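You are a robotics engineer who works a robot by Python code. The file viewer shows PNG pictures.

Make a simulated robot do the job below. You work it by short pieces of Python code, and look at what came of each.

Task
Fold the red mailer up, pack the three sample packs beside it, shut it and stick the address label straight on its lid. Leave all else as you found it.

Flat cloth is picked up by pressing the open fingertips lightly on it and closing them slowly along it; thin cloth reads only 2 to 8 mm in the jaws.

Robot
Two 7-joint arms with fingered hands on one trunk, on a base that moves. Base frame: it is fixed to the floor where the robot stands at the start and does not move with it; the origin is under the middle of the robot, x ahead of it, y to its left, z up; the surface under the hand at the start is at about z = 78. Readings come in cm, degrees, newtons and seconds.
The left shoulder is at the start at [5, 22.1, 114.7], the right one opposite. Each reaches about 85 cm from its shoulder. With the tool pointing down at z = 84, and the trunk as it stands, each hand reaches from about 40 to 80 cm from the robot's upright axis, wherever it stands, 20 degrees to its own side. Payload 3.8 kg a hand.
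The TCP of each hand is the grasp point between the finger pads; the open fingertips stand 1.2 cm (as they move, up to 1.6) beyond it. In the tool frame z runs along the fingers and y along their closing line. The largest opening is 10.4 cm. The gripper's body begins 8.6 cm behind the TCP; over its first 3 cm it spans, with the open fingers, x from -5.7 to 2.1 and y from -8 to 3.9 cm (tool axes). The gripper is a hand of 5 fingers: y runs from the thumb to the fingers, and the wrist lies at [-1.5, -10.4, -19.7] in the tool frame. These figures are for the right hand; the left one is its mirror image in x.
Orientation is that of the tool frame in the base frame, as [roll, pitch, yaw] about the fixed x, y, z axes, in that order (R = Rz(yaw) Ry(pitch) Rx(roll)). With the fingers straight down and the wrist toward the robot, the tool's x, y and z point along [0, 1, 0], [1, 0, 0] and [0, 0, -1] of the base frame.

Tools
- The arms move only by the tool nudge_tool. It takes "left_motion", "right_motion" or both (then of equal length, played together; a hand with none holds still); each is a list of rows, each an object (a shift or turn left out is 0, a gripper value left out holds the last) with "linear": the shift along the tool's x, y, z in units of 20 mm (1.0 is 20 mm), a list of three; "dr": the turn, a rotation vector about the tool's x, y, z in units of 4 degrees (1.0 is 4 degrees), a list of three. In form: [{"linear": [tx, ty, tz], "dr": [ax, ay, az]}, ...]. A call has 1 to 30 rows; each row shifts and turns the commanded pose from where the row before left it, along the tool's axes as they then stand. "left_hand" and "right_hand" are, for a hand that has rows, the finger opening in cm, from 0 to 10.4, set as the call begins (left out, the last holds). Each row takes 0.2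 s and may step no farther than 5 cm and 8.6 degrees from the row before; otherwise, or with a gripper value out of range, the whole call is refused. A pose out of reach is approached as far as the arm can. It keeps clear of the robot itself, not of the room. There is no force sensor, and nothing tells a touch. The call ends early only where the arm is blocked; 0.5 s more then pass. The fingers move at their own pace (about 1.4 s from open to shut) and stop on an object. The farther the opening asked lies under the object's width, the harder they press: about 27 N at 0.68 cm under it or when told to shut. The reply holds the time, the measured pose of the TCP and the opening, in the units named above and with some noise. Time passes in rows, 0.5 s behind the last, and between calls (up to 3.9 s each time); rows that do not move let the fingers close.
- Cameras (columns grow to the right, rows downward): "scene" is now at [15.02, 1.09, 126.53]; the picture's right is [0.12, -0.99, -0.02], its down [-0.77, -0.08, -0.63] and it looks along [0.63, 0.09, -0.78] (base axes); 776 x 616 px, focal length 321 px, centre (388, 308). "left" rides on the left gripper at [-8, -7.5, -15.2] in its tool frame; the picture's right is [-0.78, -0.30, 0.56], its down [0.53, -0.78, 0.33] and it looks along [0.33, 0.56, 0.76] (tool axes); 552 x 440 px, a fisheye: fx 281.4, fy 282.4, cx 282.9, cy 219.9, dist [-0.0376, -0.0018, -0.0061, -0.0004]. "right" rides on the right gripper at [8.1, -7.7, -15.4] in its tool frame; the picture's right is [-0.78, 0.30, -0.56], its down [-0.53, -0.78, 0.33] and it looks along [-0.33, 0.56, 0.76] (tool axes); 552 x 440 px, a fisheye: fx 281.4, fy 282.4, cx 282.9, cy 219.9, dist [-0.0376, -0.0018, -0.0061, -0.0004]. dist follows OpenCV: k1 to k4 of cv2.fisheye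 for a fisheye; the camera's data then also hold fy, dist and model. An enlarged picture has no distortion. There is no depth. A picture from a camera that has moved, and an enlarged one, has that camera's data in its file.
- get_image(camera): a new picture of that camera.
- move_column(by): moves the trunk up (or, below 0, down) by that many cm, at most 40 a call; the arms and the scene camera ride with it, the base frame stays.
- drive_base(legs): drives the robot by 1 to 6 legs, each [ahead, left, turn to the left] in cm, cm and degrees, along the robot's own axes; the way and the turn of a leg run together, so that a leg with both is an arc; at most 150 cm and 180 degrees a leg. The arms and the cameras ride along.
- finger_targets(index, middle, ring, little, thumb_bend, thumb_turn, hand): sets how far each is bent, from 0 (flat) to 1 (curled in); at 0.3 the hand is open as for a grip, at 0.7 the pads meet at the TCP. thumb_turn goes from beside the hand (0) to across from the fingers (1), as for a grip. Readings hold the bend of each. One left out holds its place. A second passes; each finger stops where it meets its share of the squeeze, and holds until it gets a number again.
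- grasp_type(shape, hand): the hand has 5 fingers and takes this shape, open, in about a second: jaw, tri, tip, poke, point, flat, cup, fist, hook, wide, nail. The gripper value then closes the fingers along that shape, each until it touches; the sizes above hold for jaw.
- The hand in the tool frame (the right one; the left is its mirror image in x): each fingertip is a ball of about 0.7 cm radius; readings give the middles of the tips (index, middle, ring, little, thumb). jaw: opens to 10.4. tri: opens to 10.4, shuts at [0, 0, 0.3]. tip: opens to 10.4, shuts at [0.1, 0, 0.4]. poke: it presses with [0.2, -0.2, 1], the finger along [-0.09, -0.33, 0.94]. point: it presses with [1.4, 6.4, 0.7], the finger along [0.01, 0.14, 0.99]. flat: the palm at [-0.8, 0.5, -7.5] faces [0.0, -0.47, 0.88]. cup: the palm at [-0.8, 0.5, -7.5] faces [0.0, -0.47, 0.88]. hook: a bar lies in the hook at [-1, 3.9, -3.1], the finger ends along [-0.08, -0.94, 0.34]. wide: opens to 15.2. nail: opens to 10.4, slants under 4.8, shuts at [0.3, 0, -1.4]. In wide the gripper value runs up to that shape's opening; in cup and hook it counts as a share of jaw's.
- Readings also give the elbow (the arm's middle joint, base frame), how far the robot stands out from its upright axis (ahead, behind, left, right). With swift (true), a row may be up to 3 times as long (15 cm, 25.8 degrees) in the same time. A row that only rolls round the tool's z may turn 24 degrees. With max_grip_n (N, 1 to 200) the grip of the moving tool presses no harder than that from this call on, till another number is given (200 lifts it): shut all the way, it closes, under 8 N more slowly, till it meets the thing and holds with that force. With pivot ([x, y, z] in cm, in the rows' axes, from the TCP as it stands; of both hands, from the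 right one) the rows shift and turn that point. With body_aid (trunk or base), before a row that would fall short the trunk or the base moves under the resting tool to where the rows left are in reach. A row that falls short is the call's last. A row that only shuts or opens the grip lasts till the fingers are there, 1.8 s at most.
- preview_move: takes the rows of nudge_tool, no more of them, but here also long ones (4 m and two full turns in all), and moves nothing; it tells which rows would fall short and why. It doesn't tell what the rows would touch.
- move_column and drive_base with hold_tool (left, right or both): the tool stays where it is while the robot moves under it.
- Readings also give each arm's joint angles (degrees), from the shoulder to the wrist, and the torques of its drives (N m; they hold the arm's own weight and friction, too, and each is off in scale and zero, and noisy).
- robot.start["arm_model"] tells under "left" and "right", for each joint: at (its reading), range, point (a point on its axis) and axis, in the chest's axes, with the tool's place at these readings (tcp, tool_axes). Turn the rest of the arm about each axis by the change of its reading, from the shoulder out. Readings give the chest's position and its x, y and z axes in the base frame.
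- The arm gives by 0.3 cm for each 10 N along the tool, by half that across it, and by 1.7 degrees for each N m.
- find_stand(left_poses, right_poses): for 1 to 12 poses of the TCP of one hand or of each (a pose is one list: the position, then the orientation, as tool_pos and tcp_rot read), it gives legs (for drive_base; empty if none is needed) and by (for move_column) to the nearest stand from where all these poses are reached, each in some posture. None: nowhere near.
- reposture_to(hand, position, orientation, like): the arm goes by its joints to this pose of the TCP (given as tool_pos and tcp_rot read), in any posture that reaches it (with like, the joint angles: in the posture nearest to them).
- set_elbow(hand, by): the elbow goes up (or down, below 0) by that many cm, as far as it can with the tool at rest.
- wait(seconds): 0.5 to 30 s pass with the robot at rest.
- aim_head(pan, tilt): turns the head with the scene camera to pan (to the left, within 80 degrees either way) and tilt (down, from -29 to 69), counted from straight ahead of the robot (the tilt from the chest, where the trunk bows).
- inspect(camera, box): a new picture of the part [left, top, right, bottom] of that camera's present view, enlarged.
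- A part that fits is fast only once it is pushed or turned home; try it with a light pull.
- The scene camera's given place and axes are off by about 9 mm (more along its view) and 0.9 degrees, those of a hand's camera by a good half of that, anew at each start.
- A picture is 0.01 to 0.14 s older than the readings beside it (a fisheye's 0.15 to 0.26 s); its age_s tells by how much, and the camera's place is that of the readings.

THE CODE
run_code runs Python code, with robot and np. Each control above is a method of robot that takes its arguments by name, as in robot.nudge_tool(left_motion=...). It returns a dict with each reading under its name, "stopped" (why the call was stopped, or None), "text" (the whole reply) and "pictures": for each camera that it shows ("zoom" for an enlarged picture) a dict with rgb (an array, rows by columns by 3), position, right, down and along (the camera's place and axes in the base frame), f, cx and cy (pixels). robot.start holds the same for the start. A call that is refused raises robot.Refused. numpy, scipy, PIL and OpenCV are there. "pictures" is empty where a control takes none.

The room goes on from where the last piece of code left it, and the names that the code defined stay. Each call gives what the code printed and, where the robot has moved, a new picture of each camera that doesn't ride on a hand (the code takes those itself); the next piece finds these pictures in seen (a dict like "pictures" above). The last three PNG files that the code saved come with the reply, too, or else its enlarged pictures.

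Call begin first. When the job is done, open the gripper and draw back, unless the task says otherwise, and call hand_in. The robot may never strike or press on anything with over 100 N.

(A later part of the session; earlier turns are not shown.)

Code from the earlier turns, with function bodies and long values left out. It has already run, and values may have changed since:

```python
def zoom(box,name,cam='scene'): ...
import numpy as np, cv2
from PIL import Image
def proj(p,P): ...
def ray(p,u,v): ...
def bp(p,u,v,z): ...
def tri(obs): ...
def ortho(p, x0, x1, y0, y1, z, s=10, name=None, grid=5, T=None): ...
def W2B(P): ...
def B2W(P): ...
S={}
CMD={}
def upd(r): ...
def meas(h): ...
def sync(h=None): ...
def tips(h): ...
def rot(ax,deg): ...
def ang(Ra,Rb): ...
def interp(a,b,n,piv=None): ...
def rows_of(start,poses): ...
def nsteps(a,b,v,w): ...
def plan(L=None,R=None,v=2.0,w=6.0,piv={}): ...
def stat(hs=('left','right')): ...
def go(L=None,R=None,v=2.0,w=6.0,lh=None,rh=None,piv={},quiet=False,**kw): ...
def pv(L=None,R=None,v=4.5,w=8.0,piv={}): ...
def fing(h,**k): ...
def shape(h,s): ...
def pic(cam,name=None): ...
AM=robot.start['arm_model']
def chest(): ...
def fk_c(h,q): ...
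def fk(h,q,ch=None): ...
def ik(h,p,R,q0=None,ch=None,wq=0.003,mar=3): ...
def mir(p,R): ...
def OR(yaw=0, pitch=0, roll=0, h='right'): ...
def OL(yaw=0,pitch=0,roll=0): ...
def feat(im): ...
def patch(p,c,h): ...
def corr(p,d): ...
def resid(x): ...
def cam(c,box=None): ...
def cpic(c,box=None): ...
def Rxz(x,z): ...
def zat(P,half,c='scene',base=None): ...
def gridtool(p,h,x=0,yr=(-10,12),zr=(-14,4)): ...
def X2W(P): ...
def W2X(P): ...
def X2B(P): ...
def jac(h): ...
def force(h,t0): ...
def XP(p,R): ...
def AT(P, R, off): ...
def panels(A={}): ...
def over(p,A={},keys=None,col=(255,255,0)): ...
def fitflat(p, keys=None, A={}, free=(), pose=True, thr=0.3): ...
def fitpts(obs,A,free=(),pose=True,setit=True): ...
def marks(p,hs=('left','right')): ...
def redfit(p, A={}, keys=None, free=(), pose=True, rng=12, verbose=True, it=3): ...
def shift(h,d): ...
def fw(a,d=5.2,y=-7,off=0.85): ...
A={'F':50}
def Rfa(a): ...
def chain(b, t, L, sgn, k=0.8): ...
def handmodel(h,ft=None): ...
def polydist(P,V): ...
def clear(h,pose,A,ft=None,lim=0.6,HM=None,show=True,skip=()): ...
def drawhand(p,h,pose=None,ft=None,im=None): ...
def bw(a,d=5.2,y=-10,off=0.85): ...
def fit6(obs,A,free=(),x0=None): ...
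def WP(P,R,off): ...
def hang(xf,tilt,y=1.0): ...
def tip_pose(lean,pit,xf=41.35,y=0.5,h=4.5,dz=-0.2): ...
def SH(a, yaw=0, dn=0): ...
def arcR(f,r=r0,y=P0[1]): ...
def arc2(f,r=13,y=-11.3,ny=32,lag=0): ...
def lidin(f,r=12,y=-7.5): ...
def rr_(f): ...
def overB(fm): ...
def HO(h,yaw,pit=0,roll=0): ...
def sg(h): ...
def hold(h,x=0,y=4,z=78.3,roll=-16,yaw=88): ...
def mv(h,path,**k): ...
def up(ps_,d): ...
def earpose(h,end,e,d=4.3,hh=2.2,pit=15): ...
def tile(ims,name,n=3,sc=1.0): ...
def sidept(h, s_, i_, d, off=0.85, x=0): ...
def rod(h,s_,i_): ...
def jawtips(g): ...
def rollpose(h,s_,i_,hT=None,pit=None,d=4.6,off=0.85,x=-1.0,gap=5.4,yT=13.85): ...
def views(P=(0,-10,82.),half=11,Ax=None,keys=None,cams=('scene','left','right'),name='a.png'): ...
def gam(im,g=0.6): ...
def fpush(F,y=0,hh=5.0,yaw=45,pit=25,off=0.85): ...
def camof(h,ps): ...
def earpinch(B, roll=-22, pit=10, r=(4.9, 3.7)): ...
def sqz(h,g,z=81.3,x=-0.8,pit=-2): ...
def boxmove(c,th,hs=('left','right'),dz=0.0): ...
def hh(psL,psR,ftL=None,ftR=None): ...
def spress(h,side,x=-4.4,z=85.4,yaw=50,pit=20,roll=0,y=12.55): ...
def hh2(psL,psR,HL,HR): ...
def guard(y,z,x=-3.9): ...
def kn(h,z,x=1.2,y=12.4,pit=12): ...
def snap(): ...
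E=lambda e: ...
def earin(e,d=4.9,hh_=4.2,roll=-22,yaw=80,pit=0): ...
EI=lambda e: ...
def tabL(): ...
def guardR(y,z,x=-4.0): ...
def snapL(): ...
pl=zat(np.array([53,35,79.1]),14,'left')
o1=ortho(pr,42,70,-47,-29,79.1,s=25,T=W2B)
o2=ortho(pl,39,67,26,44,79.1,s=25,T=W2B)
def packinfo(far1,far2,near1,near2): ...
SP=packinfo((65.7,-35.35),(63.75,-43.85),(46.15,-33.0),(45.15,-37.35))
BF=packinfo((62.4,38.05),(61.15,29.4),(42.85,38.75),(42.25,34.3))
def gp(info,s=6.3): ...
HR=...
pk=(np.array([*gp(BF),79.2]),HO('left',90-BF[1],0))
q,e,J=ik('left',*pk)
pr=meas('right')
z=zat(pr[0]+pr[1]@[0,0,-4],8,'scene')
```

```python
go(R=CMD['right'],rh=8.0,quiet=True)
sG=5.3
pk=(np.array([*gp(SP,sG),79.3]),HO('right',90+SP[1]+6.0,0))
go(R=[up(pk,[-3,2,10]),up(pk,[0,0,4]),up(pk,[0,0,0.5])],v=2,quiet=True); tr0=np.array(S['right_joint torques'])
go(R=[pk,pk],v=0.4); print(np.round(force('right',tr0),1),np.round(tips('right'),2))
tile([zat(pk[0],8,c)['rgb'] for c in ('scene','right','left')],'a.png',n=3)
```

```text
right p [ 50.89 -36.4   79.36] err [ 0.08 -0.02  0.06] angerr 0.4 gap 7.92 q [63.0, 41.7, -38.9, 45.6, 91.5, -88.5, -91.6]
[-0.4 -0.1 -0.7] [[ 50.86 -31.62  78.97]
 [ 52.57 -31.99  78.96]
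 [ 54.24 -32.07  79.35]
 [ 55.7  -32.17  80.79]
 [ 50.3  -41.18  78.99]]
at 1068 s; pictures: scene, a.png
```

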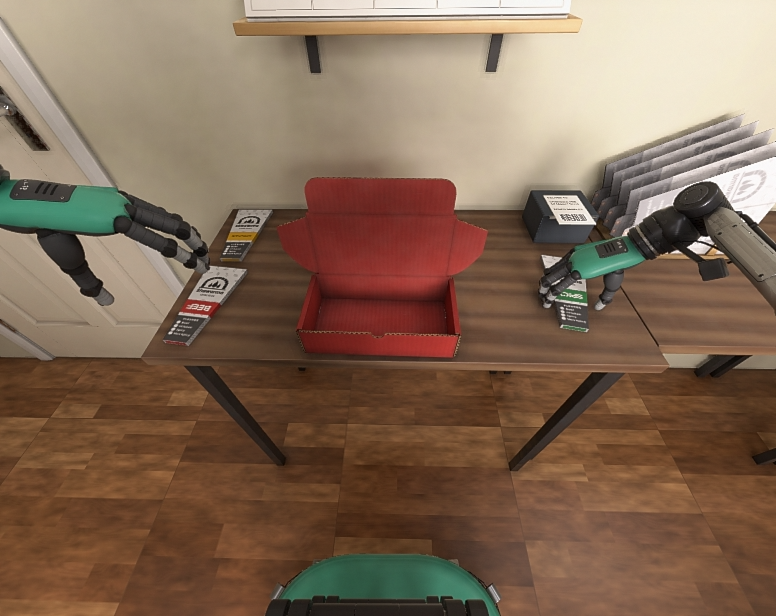

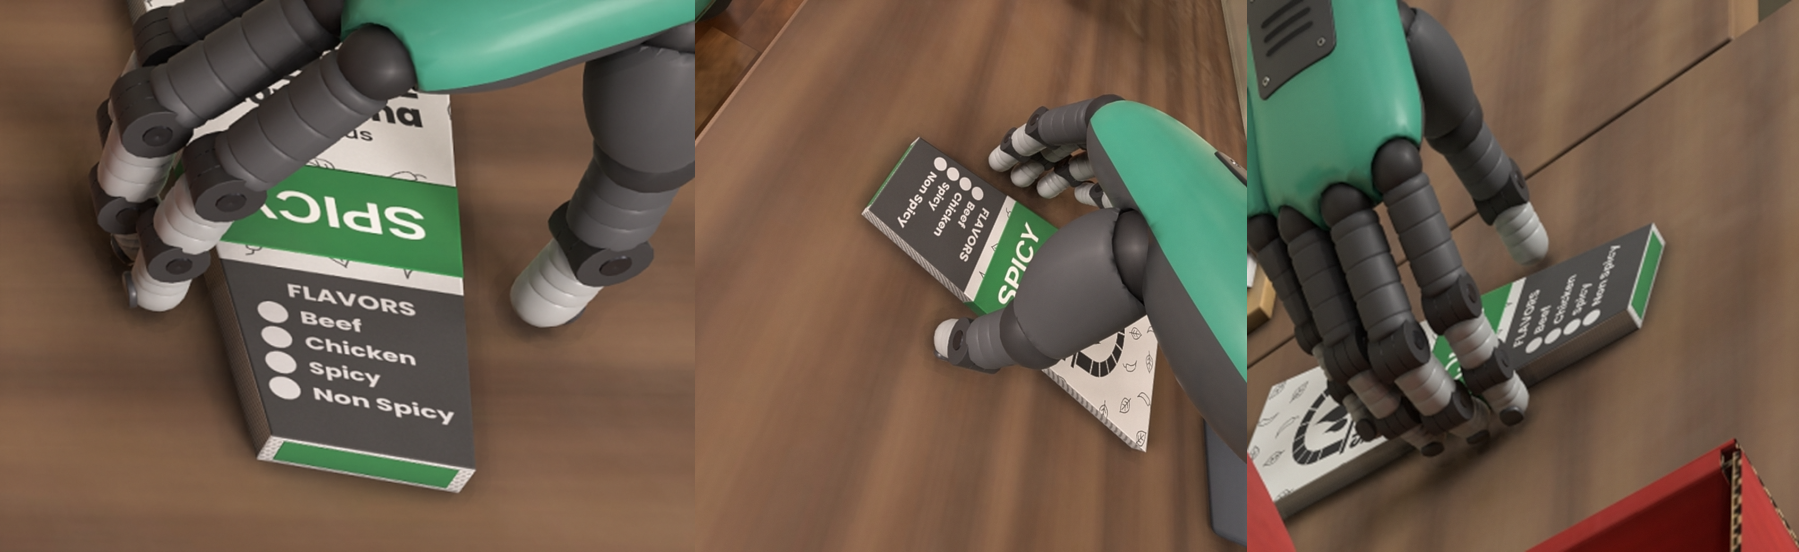

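```python
pk=up(pk,[0,0,-0.3])
go(R=[pk,pk],v=0.3,quiet=True); print(np.round(force('right',tr0),1),np.round(tips('right')[:,2],2))
go(R=[pk]*3,rh=0.0,max_grip_n=10,quiet=True); upd(robot.wait(seconds=1.0)); print(S['right_finger_gap'],np.round(tips('right'),2))
go(R=[up(pk,[0,0,1]),up(pk,[0,0,4])],v=0.6); print(np.round(force('right',tr0),1))
tile([zat(pk[0]+[4,0,4],12,c)['rgb'] for c in ('scene','right','left')],'a.png',n=3)
```

```text
[-0.5 -0.2  1.9] [78.74 78.73 79.12 80.57 78.72]
5.29 [[ 50.74 -32.94  78.77]
 [ 52.42 -33.16  78.79]
 [ 54.17 -33.5   79.13]
 [ 55.81 -32.6   80.32]
 [ 50.6  -39.88  78.85]]
right p [ 50.92 -36.31  83.  ] err [0.11 0.06 0.  ] angerr 0.3 gap 5.17 q [65.1, 44.2, -39.8, 49.6, 93.2, -90.8, -87.8]
[-0.3 -0.5 -0.8]
at 1076 s; pictures: scene, a.png
```

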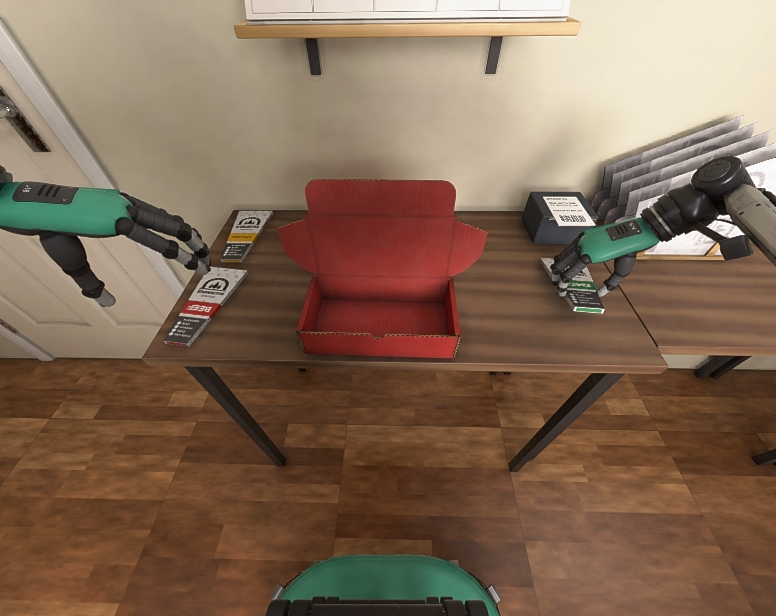

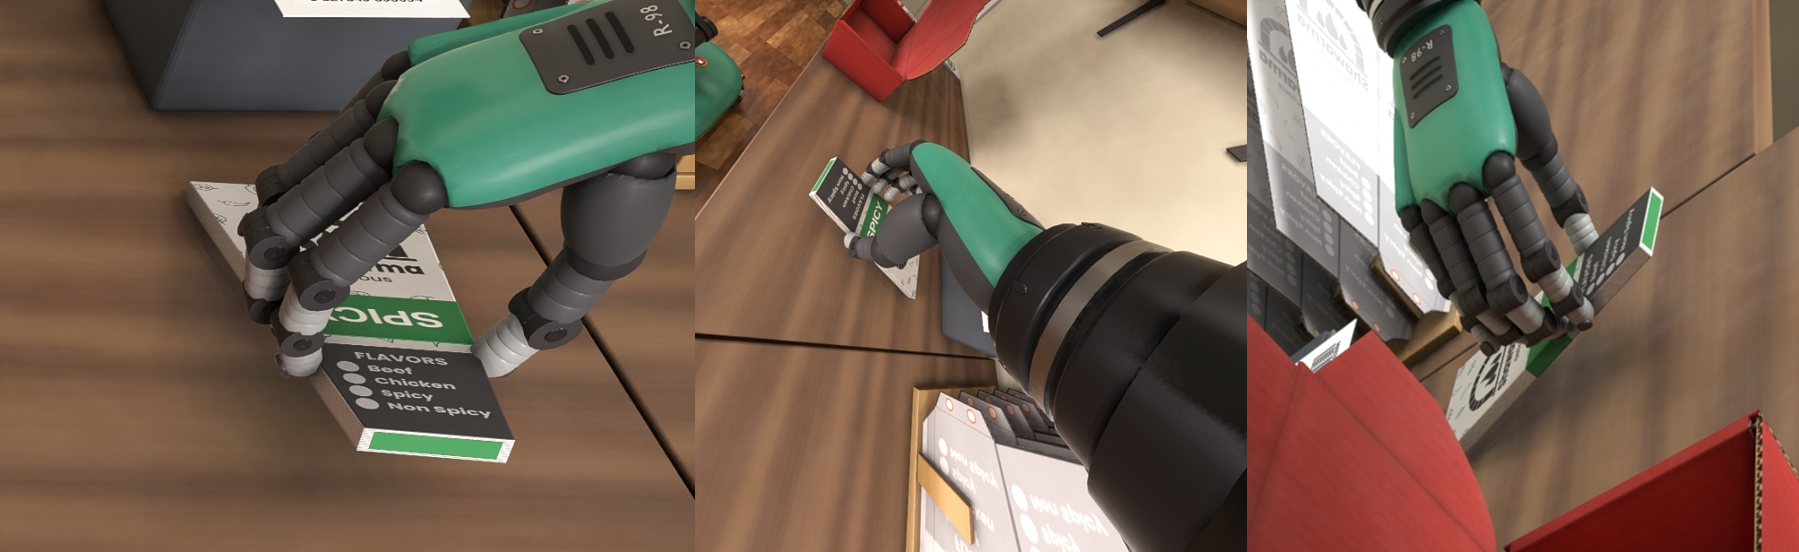

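```python
go(R=[up(pk,[0,0,1]),up(pk,[0,0,0.1])],v=0.6,quiet=True)
go(R=[CMD['right']]*2,rh=8.0,max_grip_n=200,quiet=True); upd(robot.wait(seconds=0.8))
go(R=up(pk,[-4,0,9]),v=1.5,quiet=True)
shape('right','tri'); upd(robot.wait(seconds=1.5)); go(R=CMD['right'],rh=8.0,quiet=True); upd(robot.wait(seconds=1.0)); print(S['right_fingertips'])
pr=zat(np.array([55,-37,79.1]),14,'right'); ps_=zat(np.array([55,-37,79.1]),14,'scene')
o1=ortho(pr,42,70,-47,-29,79.1,s=25,T=W2B); o2=ortho(ps_,42,70,-47,-29,79.1,s=25,T=W2B)
z=zat(np.array([47,-35,78.6]),4,'left')
tile([o1,o2,z['rgb']],'a.png',n=3)
```

```text
[[0.91, 4.72, 0.45], [-0.76, 4.69, 0.38], [-2.52, -0.69, -5.41], [-3.64, -0.76, -6.16], [0.01, -4.87, 0.28]]
at 1091 s; pictures: scene, a.png
```

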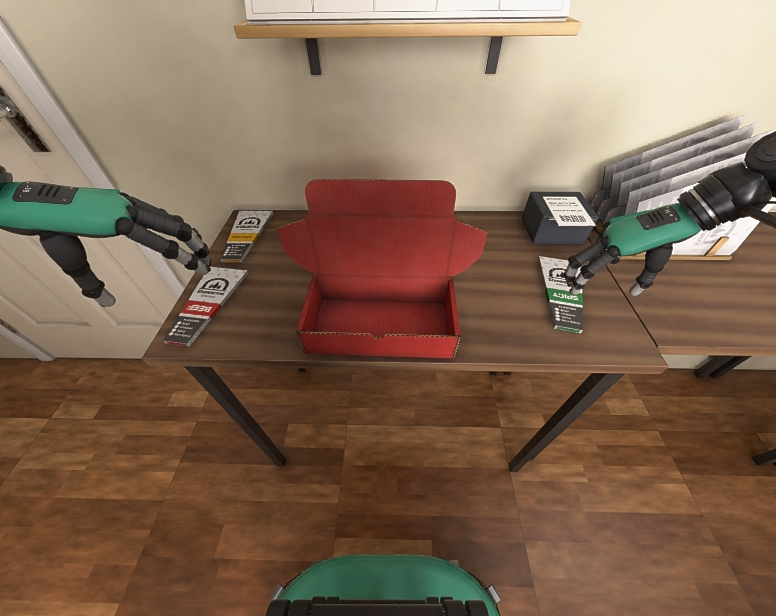

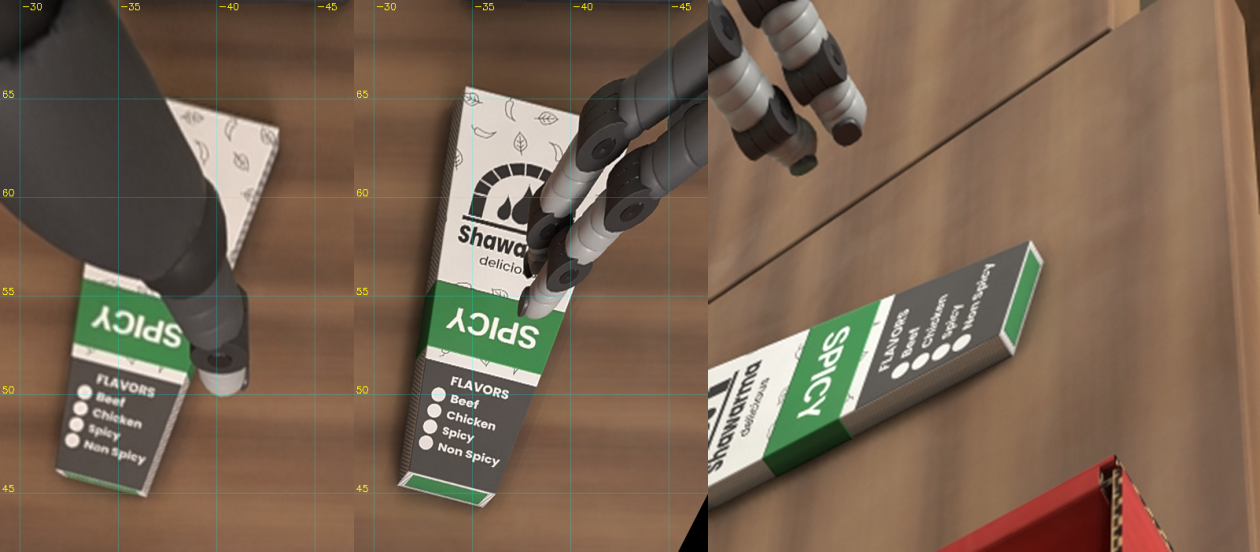

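```python
SP=packinfo((65.6,-34.63),(63.55,-43.1),(46.1,-31.85),(45.1,-36.27)); print(SP)
sG=6.6
pk=(np.array([*gp(SP,sG),78.9]),HO('right',90+SP[1]+6.0,0))
go(R=[up(pk,[0,0,4]),up(pk,[0,0,0.8])],v=1.5,quiet=True); tr0=np.array(S['right_joint torques'])
go(R=[pk,pk],v=0.3,quiet=True); print(np.round(force('right',tr0),1),np.round(tips('right')[:,2],2))
go(R=[pk]*3,rh=0.0,max_grip_n=16,quiet=True); upd(robot.wait(seconds=1.0)); print(S['right_finger_gap'],np.round(tips('right'),2).tolist())
go(R=[up(pk,[0,0,1]),up(pk,[0,0,3])],v=0.5); print(np.round(force('right',tr0),1))
tile([zat(pk[0]+[3,0,3],11,c)['rgb'] for c in ('scene','right','left')],'a.png',n=3)
```

```text
(array([ 56.09, -36.72]), np.float64(-14.21017845161967), np.float64(19.573927812271087), np.float64(10.817123985932849))
[-0.6  0.1  4.9] [78.63 78.79 84.49 85.25 78.77]
5.9 [[51.73, -32.18, 78.77], [53.4, -32.32, 78.79], [54.49, -36.76, 84.57], [55.58, -36.99, 85.32], [51.6, -39.65, 78.76]]
right p [ 51.99 -35.61  81.85] err [-0.01  0.07 -0.05] angerr 0.3 gap 5.31 q [66.5, 41.3, -40.5, 45.3, 91.8, -89.5, -88.6]
[-0.2  0.1 -1.4]
at 1102 s; pictures: scene, a.png
```

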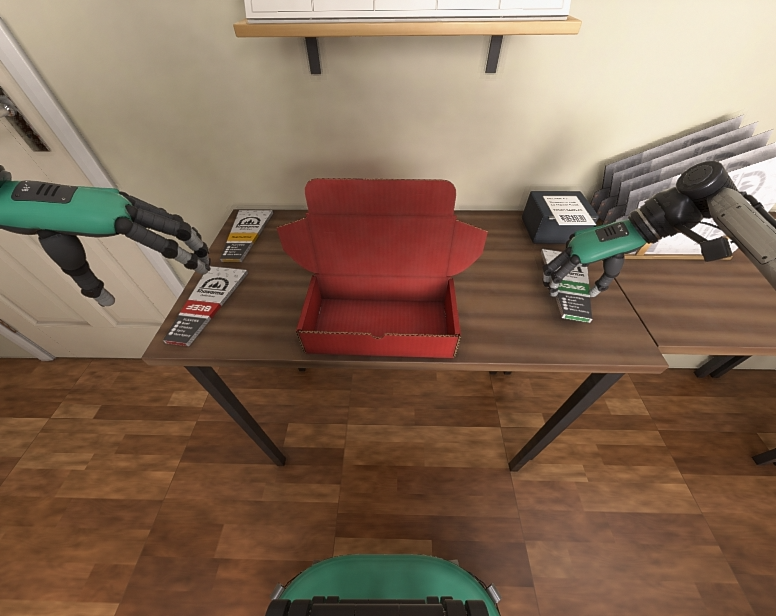

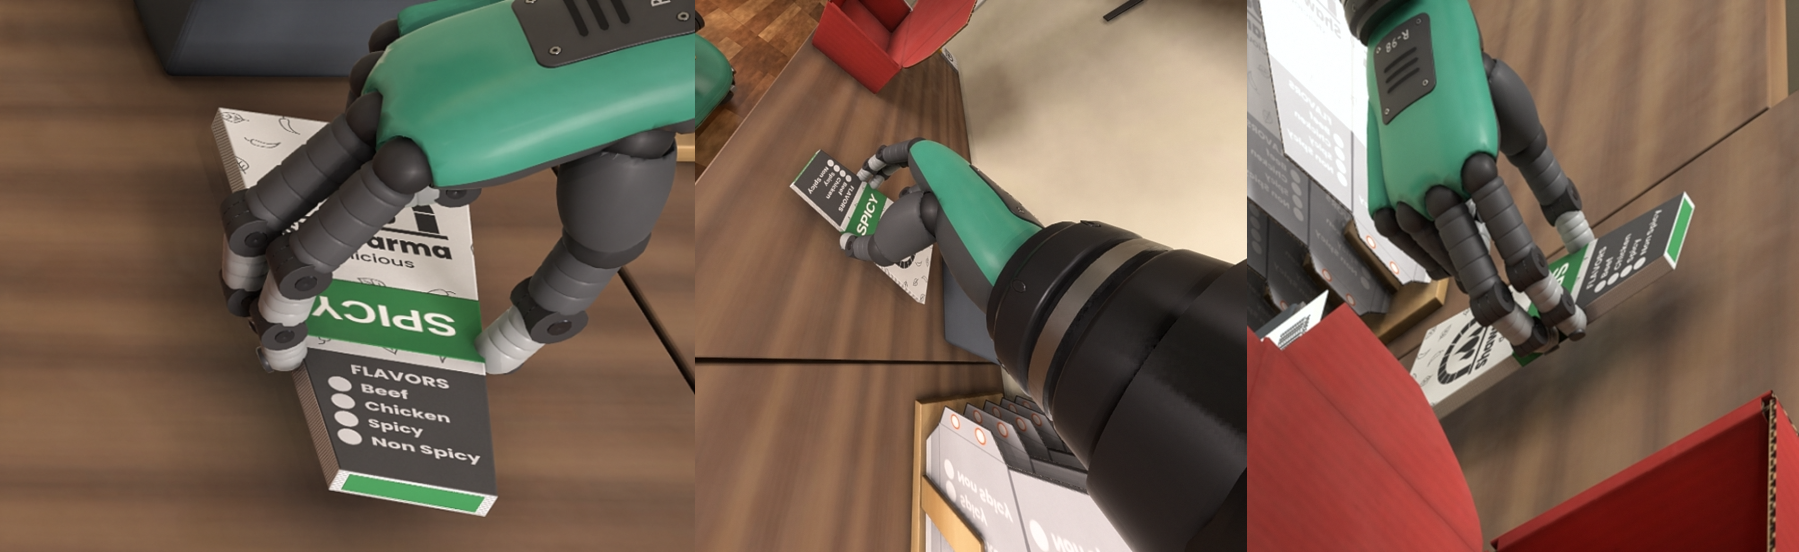

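```python
upd(robot.wait(seconds=1.0)); T=tips('right'); print(S['right_finger_gap'],np.round(T,2).tolist(),S['right_fingertips'])
zs=[zat(T[4],2.5,'scene'),zat(T[4],2.5,'right'),zat(T[0],3,'left'),zat(T[0],2.5,'scene')]
tile([z['rgb'] for z in zs],'a.png',n=2)
z1=zat(T[4]+[-6,2,0],5,'scene'); z2=zat(T[4]+[-6,2,0],5,'left'); z3=zat(T[4]+[-6,2,0],5,'right'); tile([z['rgb'] for z in (z1,z2,z3)],'b.png',n=3)
```

```text
5.31 [[51.58, -32.18, 81.4], [53.37, -32.38, 81.48], [54.44, -36.35, 88.4], [55.54, -36.74, 88.82], [51.44, -39.28, 81.53]] [[0.9, 3.3, 0.43], [-0.9, 3.36, 0.35], [-2.55, -0.39, -6.57], [-3.7, -0.62, -6.99], [0.03, -3.75, 0.28]]
at 1108 s; pictures: scene, a.png, b.png
```

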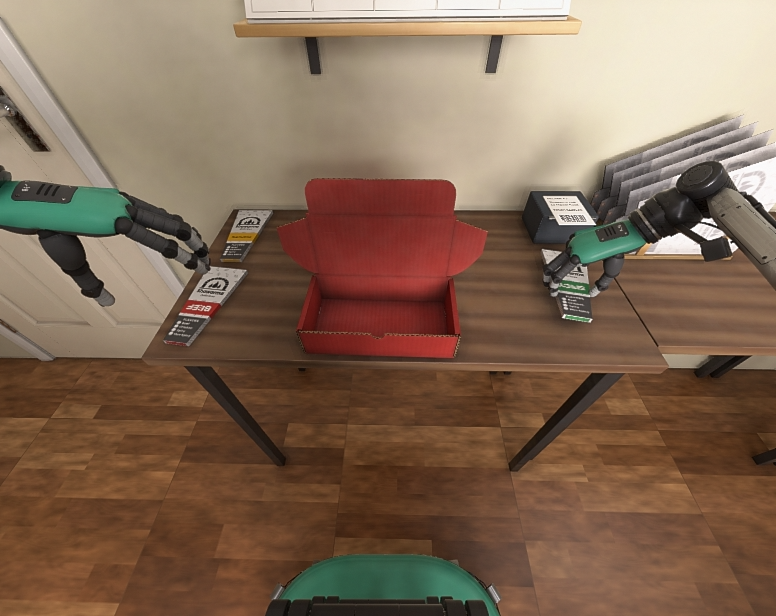

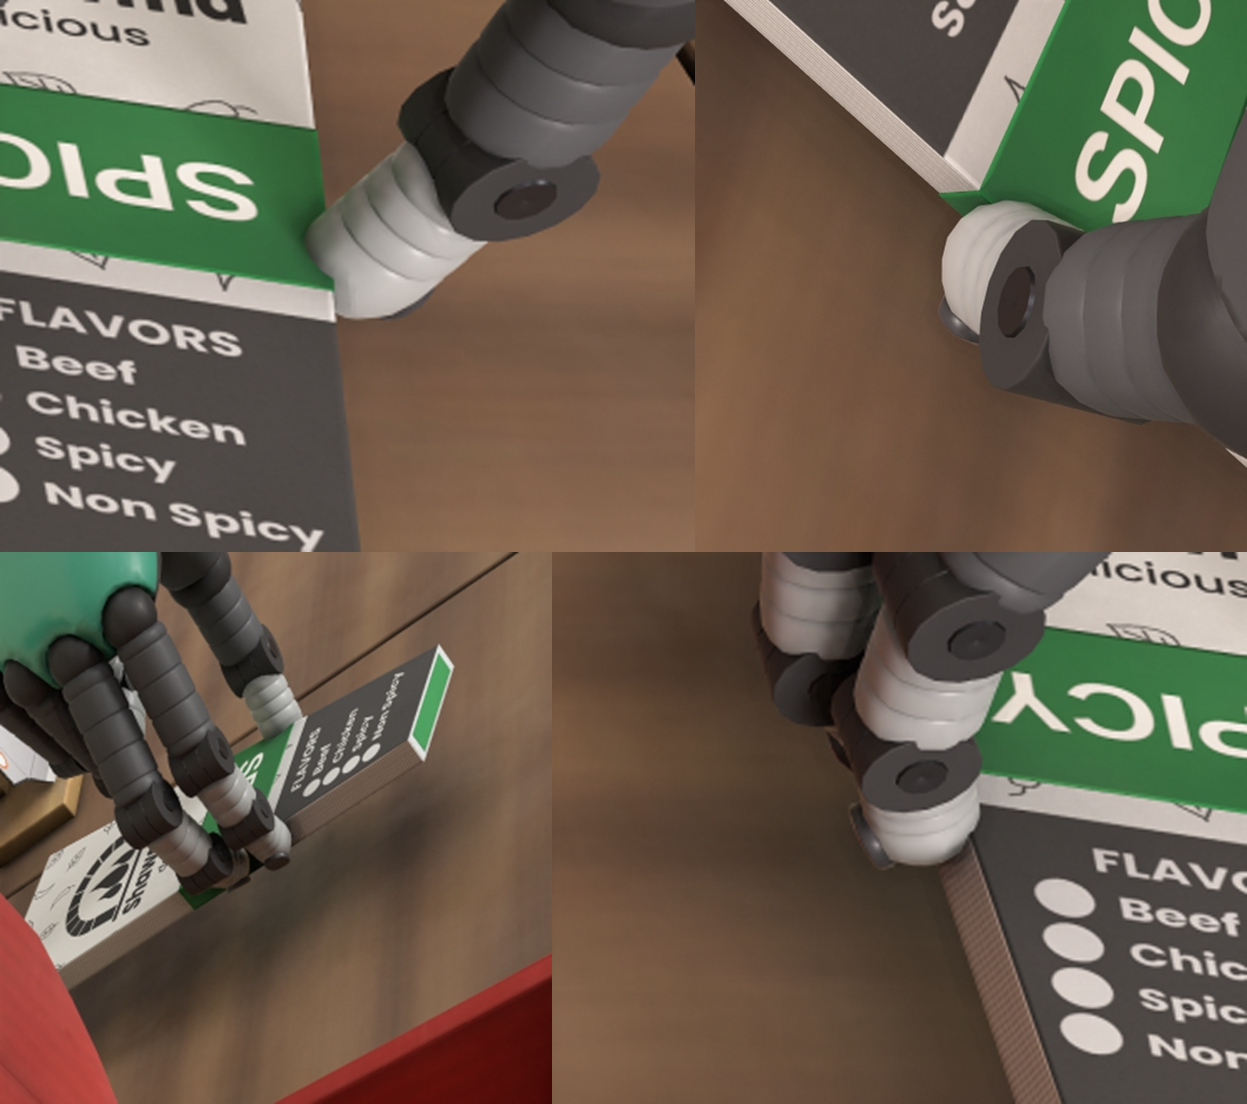

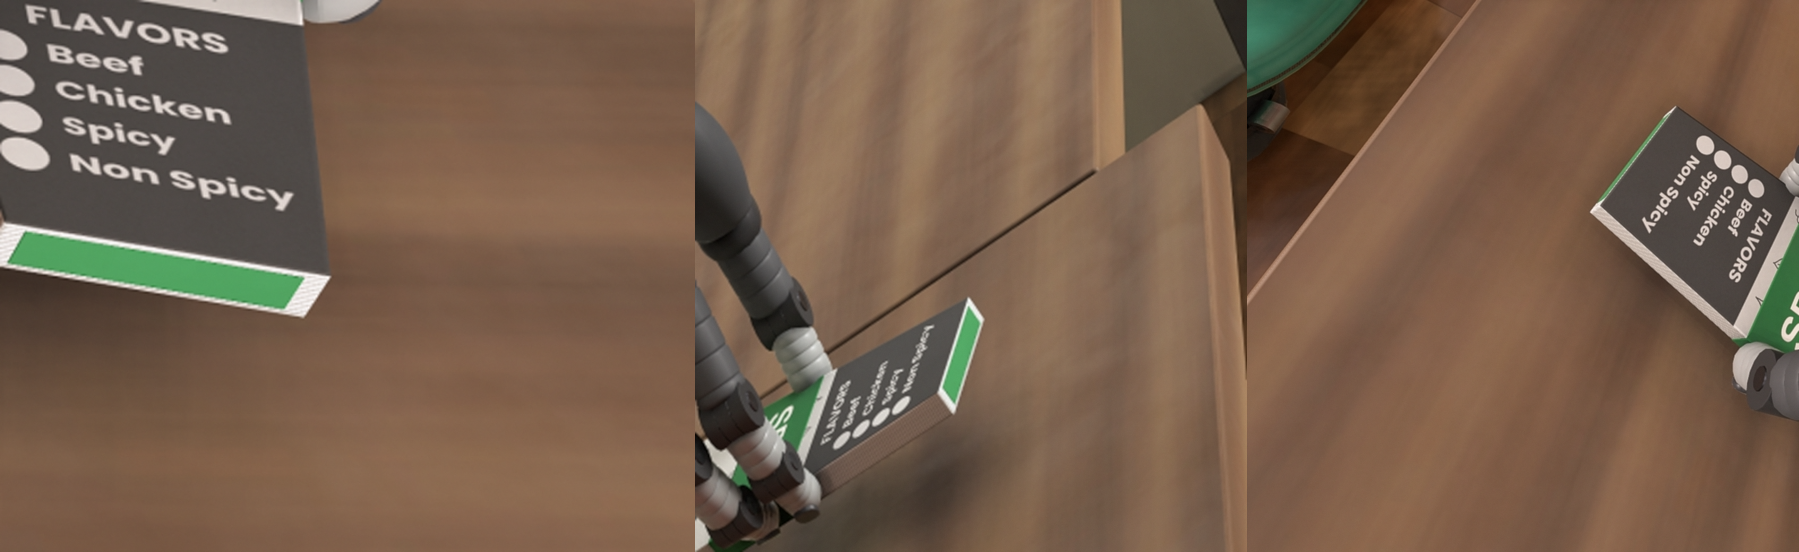

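```python
s=0.896
pr0=meas('right')
for nm,o in [('TL',[(3/s,223/s),(243,398),(428,107)]),('TR',[(329/s,275/s),(273,298),(354,203)]),('BR',[(304/s,317/s),(289,319),(344,211)])]:
    Xr,res=tri([(z,u,v) for z,(u,v) in zip((z1,z2,z3),o)]); Xw=B2W(Xr); print(nm,np.round(Xw,2),np.round(res,2),'tool',np.round(pr0[1].T@(Xw-pr0[0]),2))
R0=CMD['right'][1]
hv=XP(np.array([-0.3,3.2,89.5]),HO('right',6,0))
path=[(np.array([50,-34,86.]),R0),(np.array([46,-30,89.5]),R0),(np.array([45,-24,89.5]),hv[1]),hv]
pv(R=path); print(hh(meas('left'),hv))
go(R=path,v=1.5,w=4)
zs=[zat(hv[0]+[0,-3,0],13,'scene'),zat(hv[0]+[0,-3,0],13,'left'),cpic('right')]
tile([z['rgb'] for z in zs],'a.png',n=3)
```

```text
TL [ 46.23 -31.98  81.81] [0.2  0.19 0.12] tool [6.23 2.74 0.  ]
TR [ 45.09 -36.38  81.98] [0.18 0.16 0.09] tool [ 6.72 -1.78 -0.19]
BR [ 45.02 -36.42  81.07] [0.16 0.14 0.08] tool [ 6.79 -1.83  0.72]
every row is in reach
('middle1', 'camera', 8.0)
right p [46.62  3.43 89.56] err [0.14 0.17 0.06] angerr 0.3 gap 5.26 q [63.3, 14.3, -59.3, 100.6, 23.5, -94.7, 57.4]
at 1121 s; pictures: scene, a.png
```

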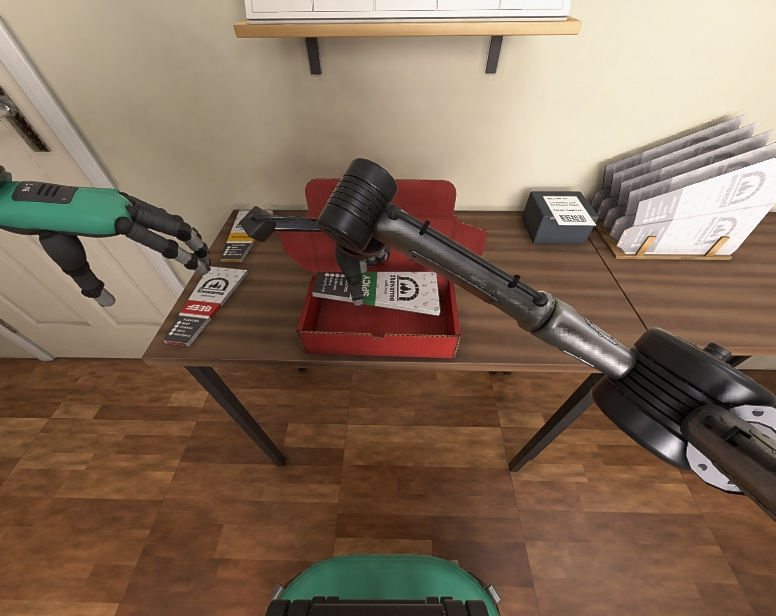

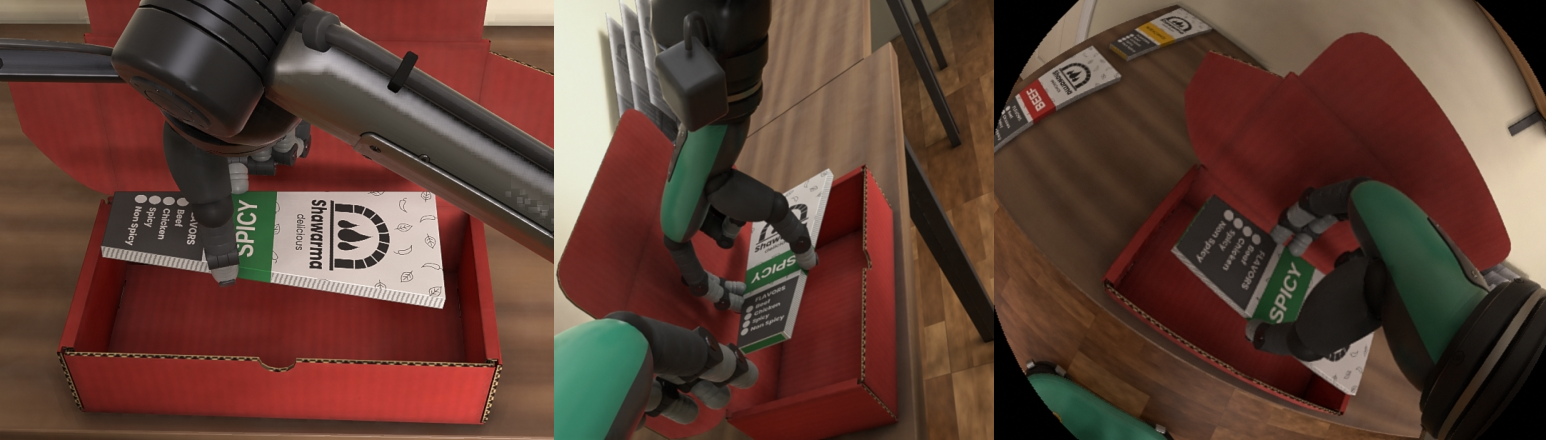

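```python
k0=616/440; k1=zs[1]['rgb'].shape[0]/440
for nm,o in [('wide front',[(445*k0,297*k0),(276*k1,169*k1),(362,393)]),('narrow front',[(101*k0,247*k0),(786-554,333),(1176-994,245)]),('narrow back',[(117*k0,191*k0),(737-554,348),(1213-994,195)])]:
    if nm!='wide front': o[1]=(o[1][0]*k1,o[1][1]*k1)
    Xr,res=tri([(z,u,v) for z,(u,v) in zip(zs,o)]); print(nm,np.round(W2X(B2W(Xr)),2),np.round(res,2))
print('wide back',np.round(W2X(B2W(bp(zs[0],428*k0,192*k0,88.5))),2))
HR=handmodel('right')
for x in (-0.6,-0.3,0):
    ps=XP(np.array([x,3.2,79.3]),HO('right',6,0)); print(x,clear('right',ps,A,lim=1.2,HM=HR,show=False))
```

```text
wide front [-4.49 -9.53 87.93] [0.07 0.24 0.24]
narrow front [-2.53 10.23 89.33] [0.08 0.13 0.13]
narrow back [ 1.94 10.17 89.55] [0.07 0.05 0.02]
wide back [ 3.71 -8.89 88.5 ]
-0.6 {'base': ('index3', 0.0), 'F': ('thumb1', 0.1), 'B': ('middle1', 0.6), 'lid': ('middle1', 1.2), 'table': ('index3', 0.2)}
-0.3 {'base': ('index3', 0.0), 'F': ('thumb1', 0.4), 'B': ('middle1', 0.3), 'lid': ('middle1', 0.9), 'table': ('index3', 0.2)}
0 {'base': ('index3', 0.0), 'F': ('thumb1', 0.7), 'B': ('middle1', 0.0), 'lid': ('middle1', 0.6), 'table': ('index3', 0.2)}
at 1121 s; pictures: none, as the robot has not moved
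```

```python
Rl=rot('x',-3)@XP(np.zeros(3),HO('right',5.5,0))[1]
def plc(z,R,y,x=-0.3): return (X2W(np.array([x,y,z])),R)
go(R=[plc(86,Rl,2.75,x=-0.42),plc(81.0,Rl,2.75,x=-0.42)],v=1.0,w=2,quiet=True); tr0=np.array(S['right_joint torques'])
for z in (80.0,79.45):
    go(R=[plc(z,Rl,2.75,x=-0.42)]*2,v=0.4,quiet=True); print(z,np.round(W2X(meas('right')[0]),2),np.round(force('right',tr0),1),S['right_finger_gap'])
im0=cpic('right')['rgb']
go(R=[CMD['right']]*3,rh=6.6,max_grip_n=200,quiet=True); upd(robot.wait(seconds=0.6)); print(S['right_finger_gap'])
go(R=[plc(81.5,Rl,2.75,x=-0.42),plc(90,Rl,2.75,x=-0.6)],v=1.0,quiet=True)
go(R=[(np.array([40,-22,96.]),HO('right',40,10))],v=2.5,quiet=True)
p=cpic('scene',[250,160,500,380]); redfit(p,A,['lid','tuck','F','wR'],free=('F','B'),pose=True)
tile([im0,p['rgb']],'a.png',n=2)
```

```text
80.0 [-0.28  2.77 80.05] [-0.   0.4 -0.1] 5.26
79.45 [-0.33  2.9  79.6 ] [-0.1 -0.   1.3] 5.26
6.58
n 113 med 0.28 c [46.68  0.05  0.  ] th -2.0 {'F': 88.3, 'B': 87.2}
at 1136 s; pictures: scene, a.png
```

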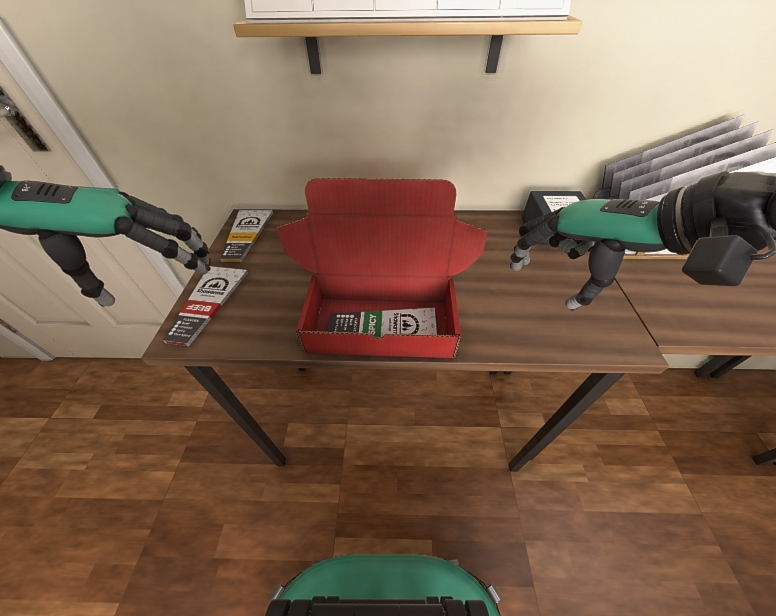

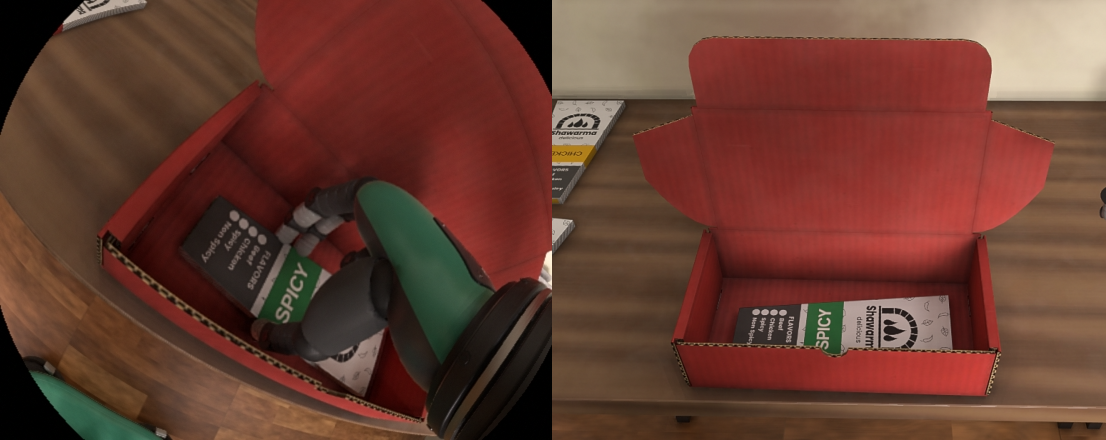

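```python
shape('left','tri'); upd(robot.wait(seconds=1.5)); go(L=CMD['left'],lh=8.0,max_grip_n=200,quiet=True); upd(robot.wait(seconds=1.0))
pl=zat(np.array([53,35,78.9]),14,'left'); ps_=zat(np.array([53,35,78.9]),14,'scene')
o1=ortho(pl,39,67,26,44,78.9,s=25,T=W2B); o2=ortho(ps_,39,67,26,44,78.9,s=25,T=W2B)
Image.fromarray(np.hstack([o1,o2])).save('a.png')
pk=(np.array([*gp(BF,6.8),78.9]),HO('left',90-BF[1]+6.0,1))
print(ik('left',*pk)[:2], AM['left']['range'])
pv(L=[up(pk,[-3,-2,10]),up(pk,[0,0,4]),pk])
```

```text
(array([  71.86,   35.68,  -49.4 ,   31.27,   93.28,  -99.28, -113.87]), np.float64(0.020117401078438246)) [[-66.0, 170.0], [-23.0, 147.0], [-147.0, 147.0], [2.0, 144.0], [-164.0, 164.0], [-115.0, 115.0], [-172.0, 172.0]]
every row is in reach
at 1143 s; pictures: scene, a.png
```

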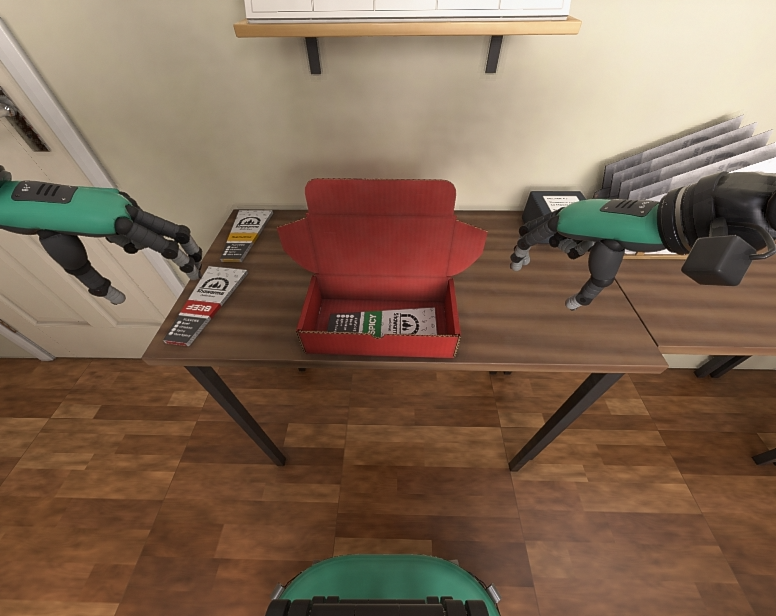

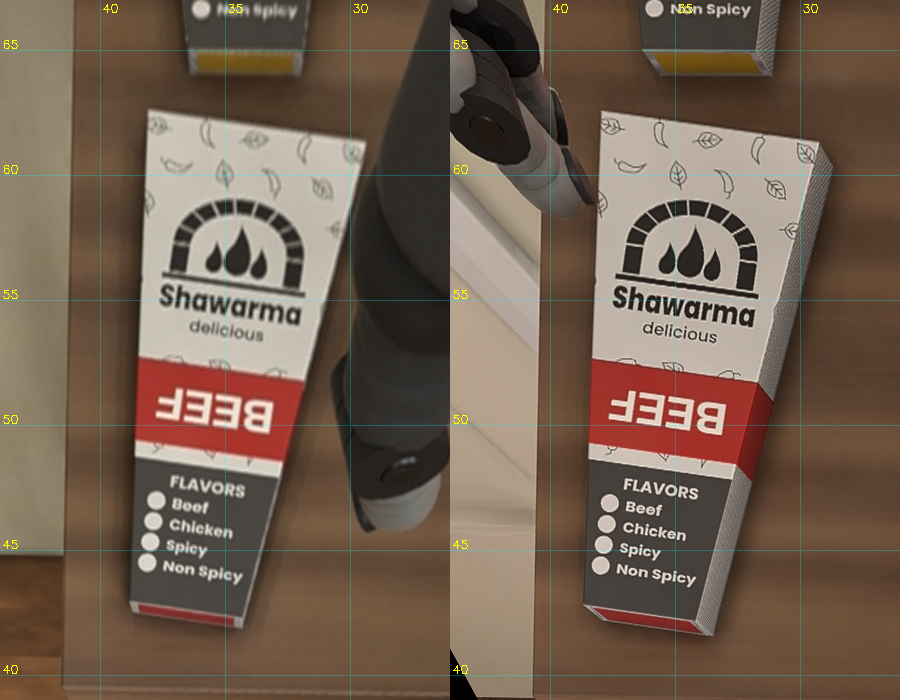

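```python
BF=packinfo((62.6,38.0),(61.35,29.35),(42.9,38.72),(42.25,34.25))
pk=(np.array([*gp(BF,6.9),78.85])+[0,0.2,0],HO('left',90-BF[1]+6.0,1))
go(L=[up(pk,[-3,-2,10]),up(pk,[0,0,4]),up(pk,[0,0,0.9])],v=2,quiet=True); tl0=np.array(S['left_joint torques'])
go(L=[pk,pk],v=0.3); print(np.round(force('left',tl0),1),np.round(tips('left'),2).tolist())
go(L=[pk]*3,lh=0.0,max_grip_n=16,quiet=True); upd(robot.wait(seconds=1.0)); print(S['left_finger_gap'],np.round(tips('left'),2).tolist())
go(L=[up(pk,[0,0,1]),up(pk,[0,0,3])],v=0.5); upd(robot.wait(seconds=0.7)); print(S['left_finger_gap'])
tile([zat(pk[0]+[3,0,3],11,c)['rgb'] for c in ('scene','right','left')],'a.png',n=3)
```

```text
left p [49.49 35.45 79.17] err [ 0.09 -0.24  0.32] angerr 0.3 gap 7.95 q [71.8, 33.6, -43.9, 29.0, 87.6, -100.8, -114.4]
[-1.   0.9  3.4] [[47.51, 31.1, 78.93], [49.24, 30.65, 78.89], [52.16, 35.59, 84.59], [53.3, 35.62, 85.36], [50.69, 40.09, 78.82]]
5.18 [[47.88, 32.88, 78.79], [49.52, 32.41, 78.79], [51.95, 35.8, 85.15], [53.21, 35.55, 85.68], [50.39, 39.53, 78.84]]
left p [49.5  35.53 81.87] err [ 0.1  -0.17  0.02] angerr 0.3 gap 5.13 q [71.4, 36.4, -42.3, 35.5, 88.5, -103.3, -109.9]
5.13
at 1151 s; pictures: scene, a.png
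```

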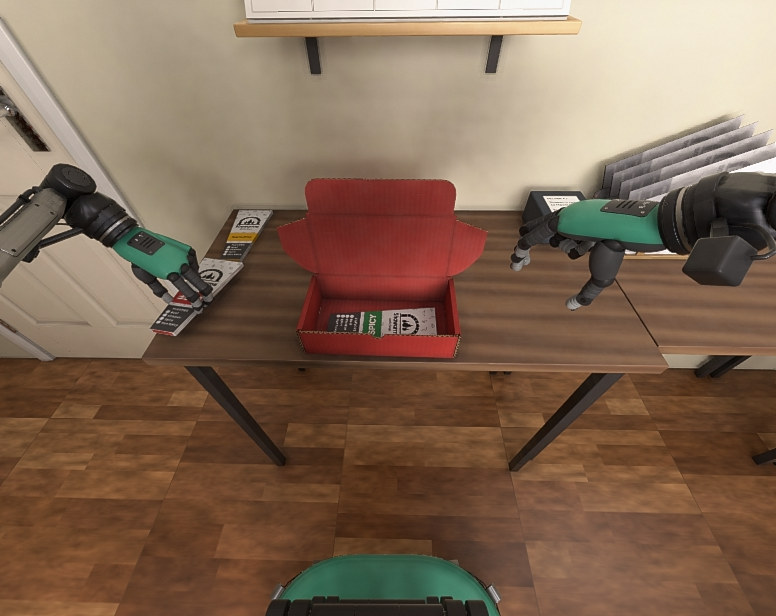

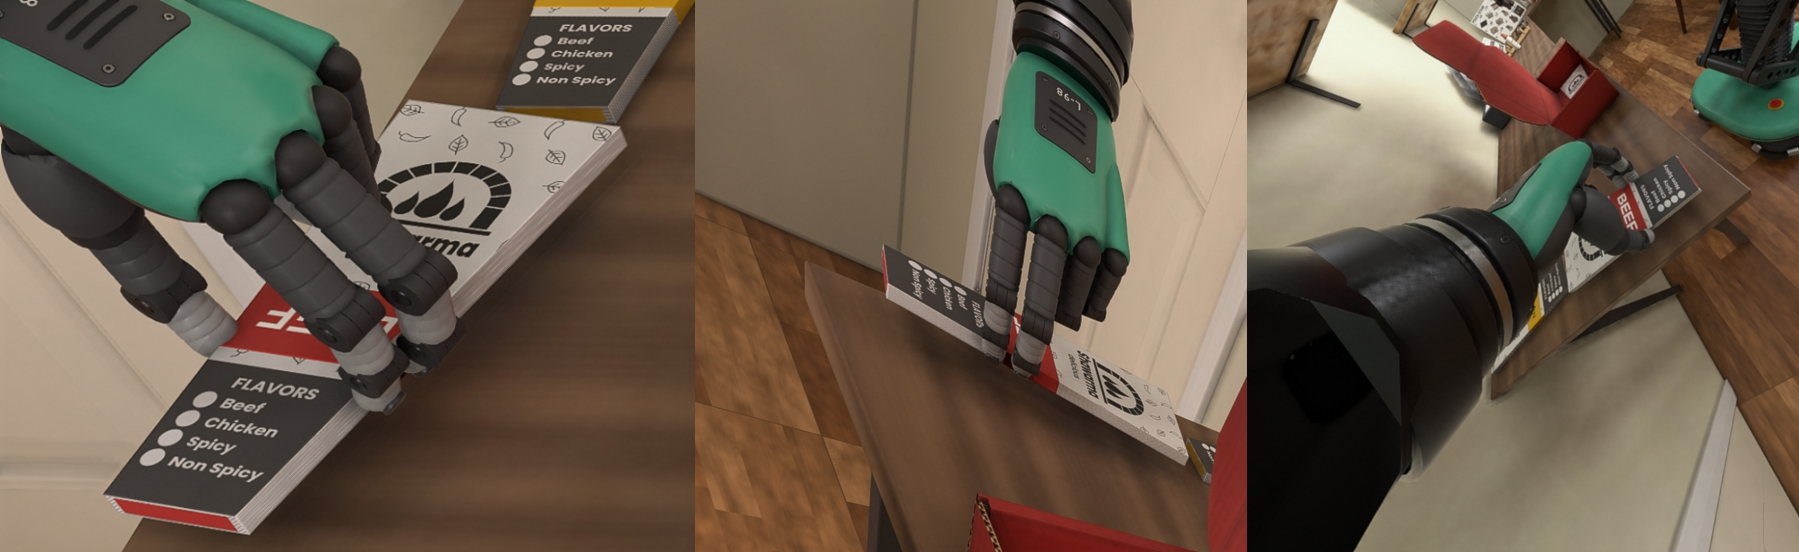

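```python
go(R=(np.array([38,-32,96.]),HO('right',50,10)),v=2.5,quiet=True)
R0=CMD['left'][1]
hv=XP(np.array([-0.4,-2.7,89.5]),HO('left',6,1))
path=[(np.array([48.5,32,84.]),R0),(np.array([46,29,89.5]),R0),(np.array([45,23,89.5]),hv[1]),hv]
print(hh(hv,meas('right')))
go(L=path,v=1.3,w=4)
zs=[zat(hv[0]+[0,3,0],13,'scene'),zat(hv[0]+[0,3,0],13,'right'),cpic('left')]
Image.fromarray(zs[0]['rgb']).save('a.png'); tile([z['rgb'] for z in zs[1:]],'b.png',n=2); print([z['rgb'].shape for z in zs])
```

```text
('camera', 'index1', 16.03)
left p [46.27 -2.59 89.84] err [0.09 0.04 0.34] angerr 0.3 gap 5.12 q [61.9, 17.3, -58.2, 103.9, 24.5, -92.4, 53.7]
[(616, 776, 3), (552, 552, 3), (440, 552, 3)]
at 1165 s; pictures: scene, a.png, b.png
```

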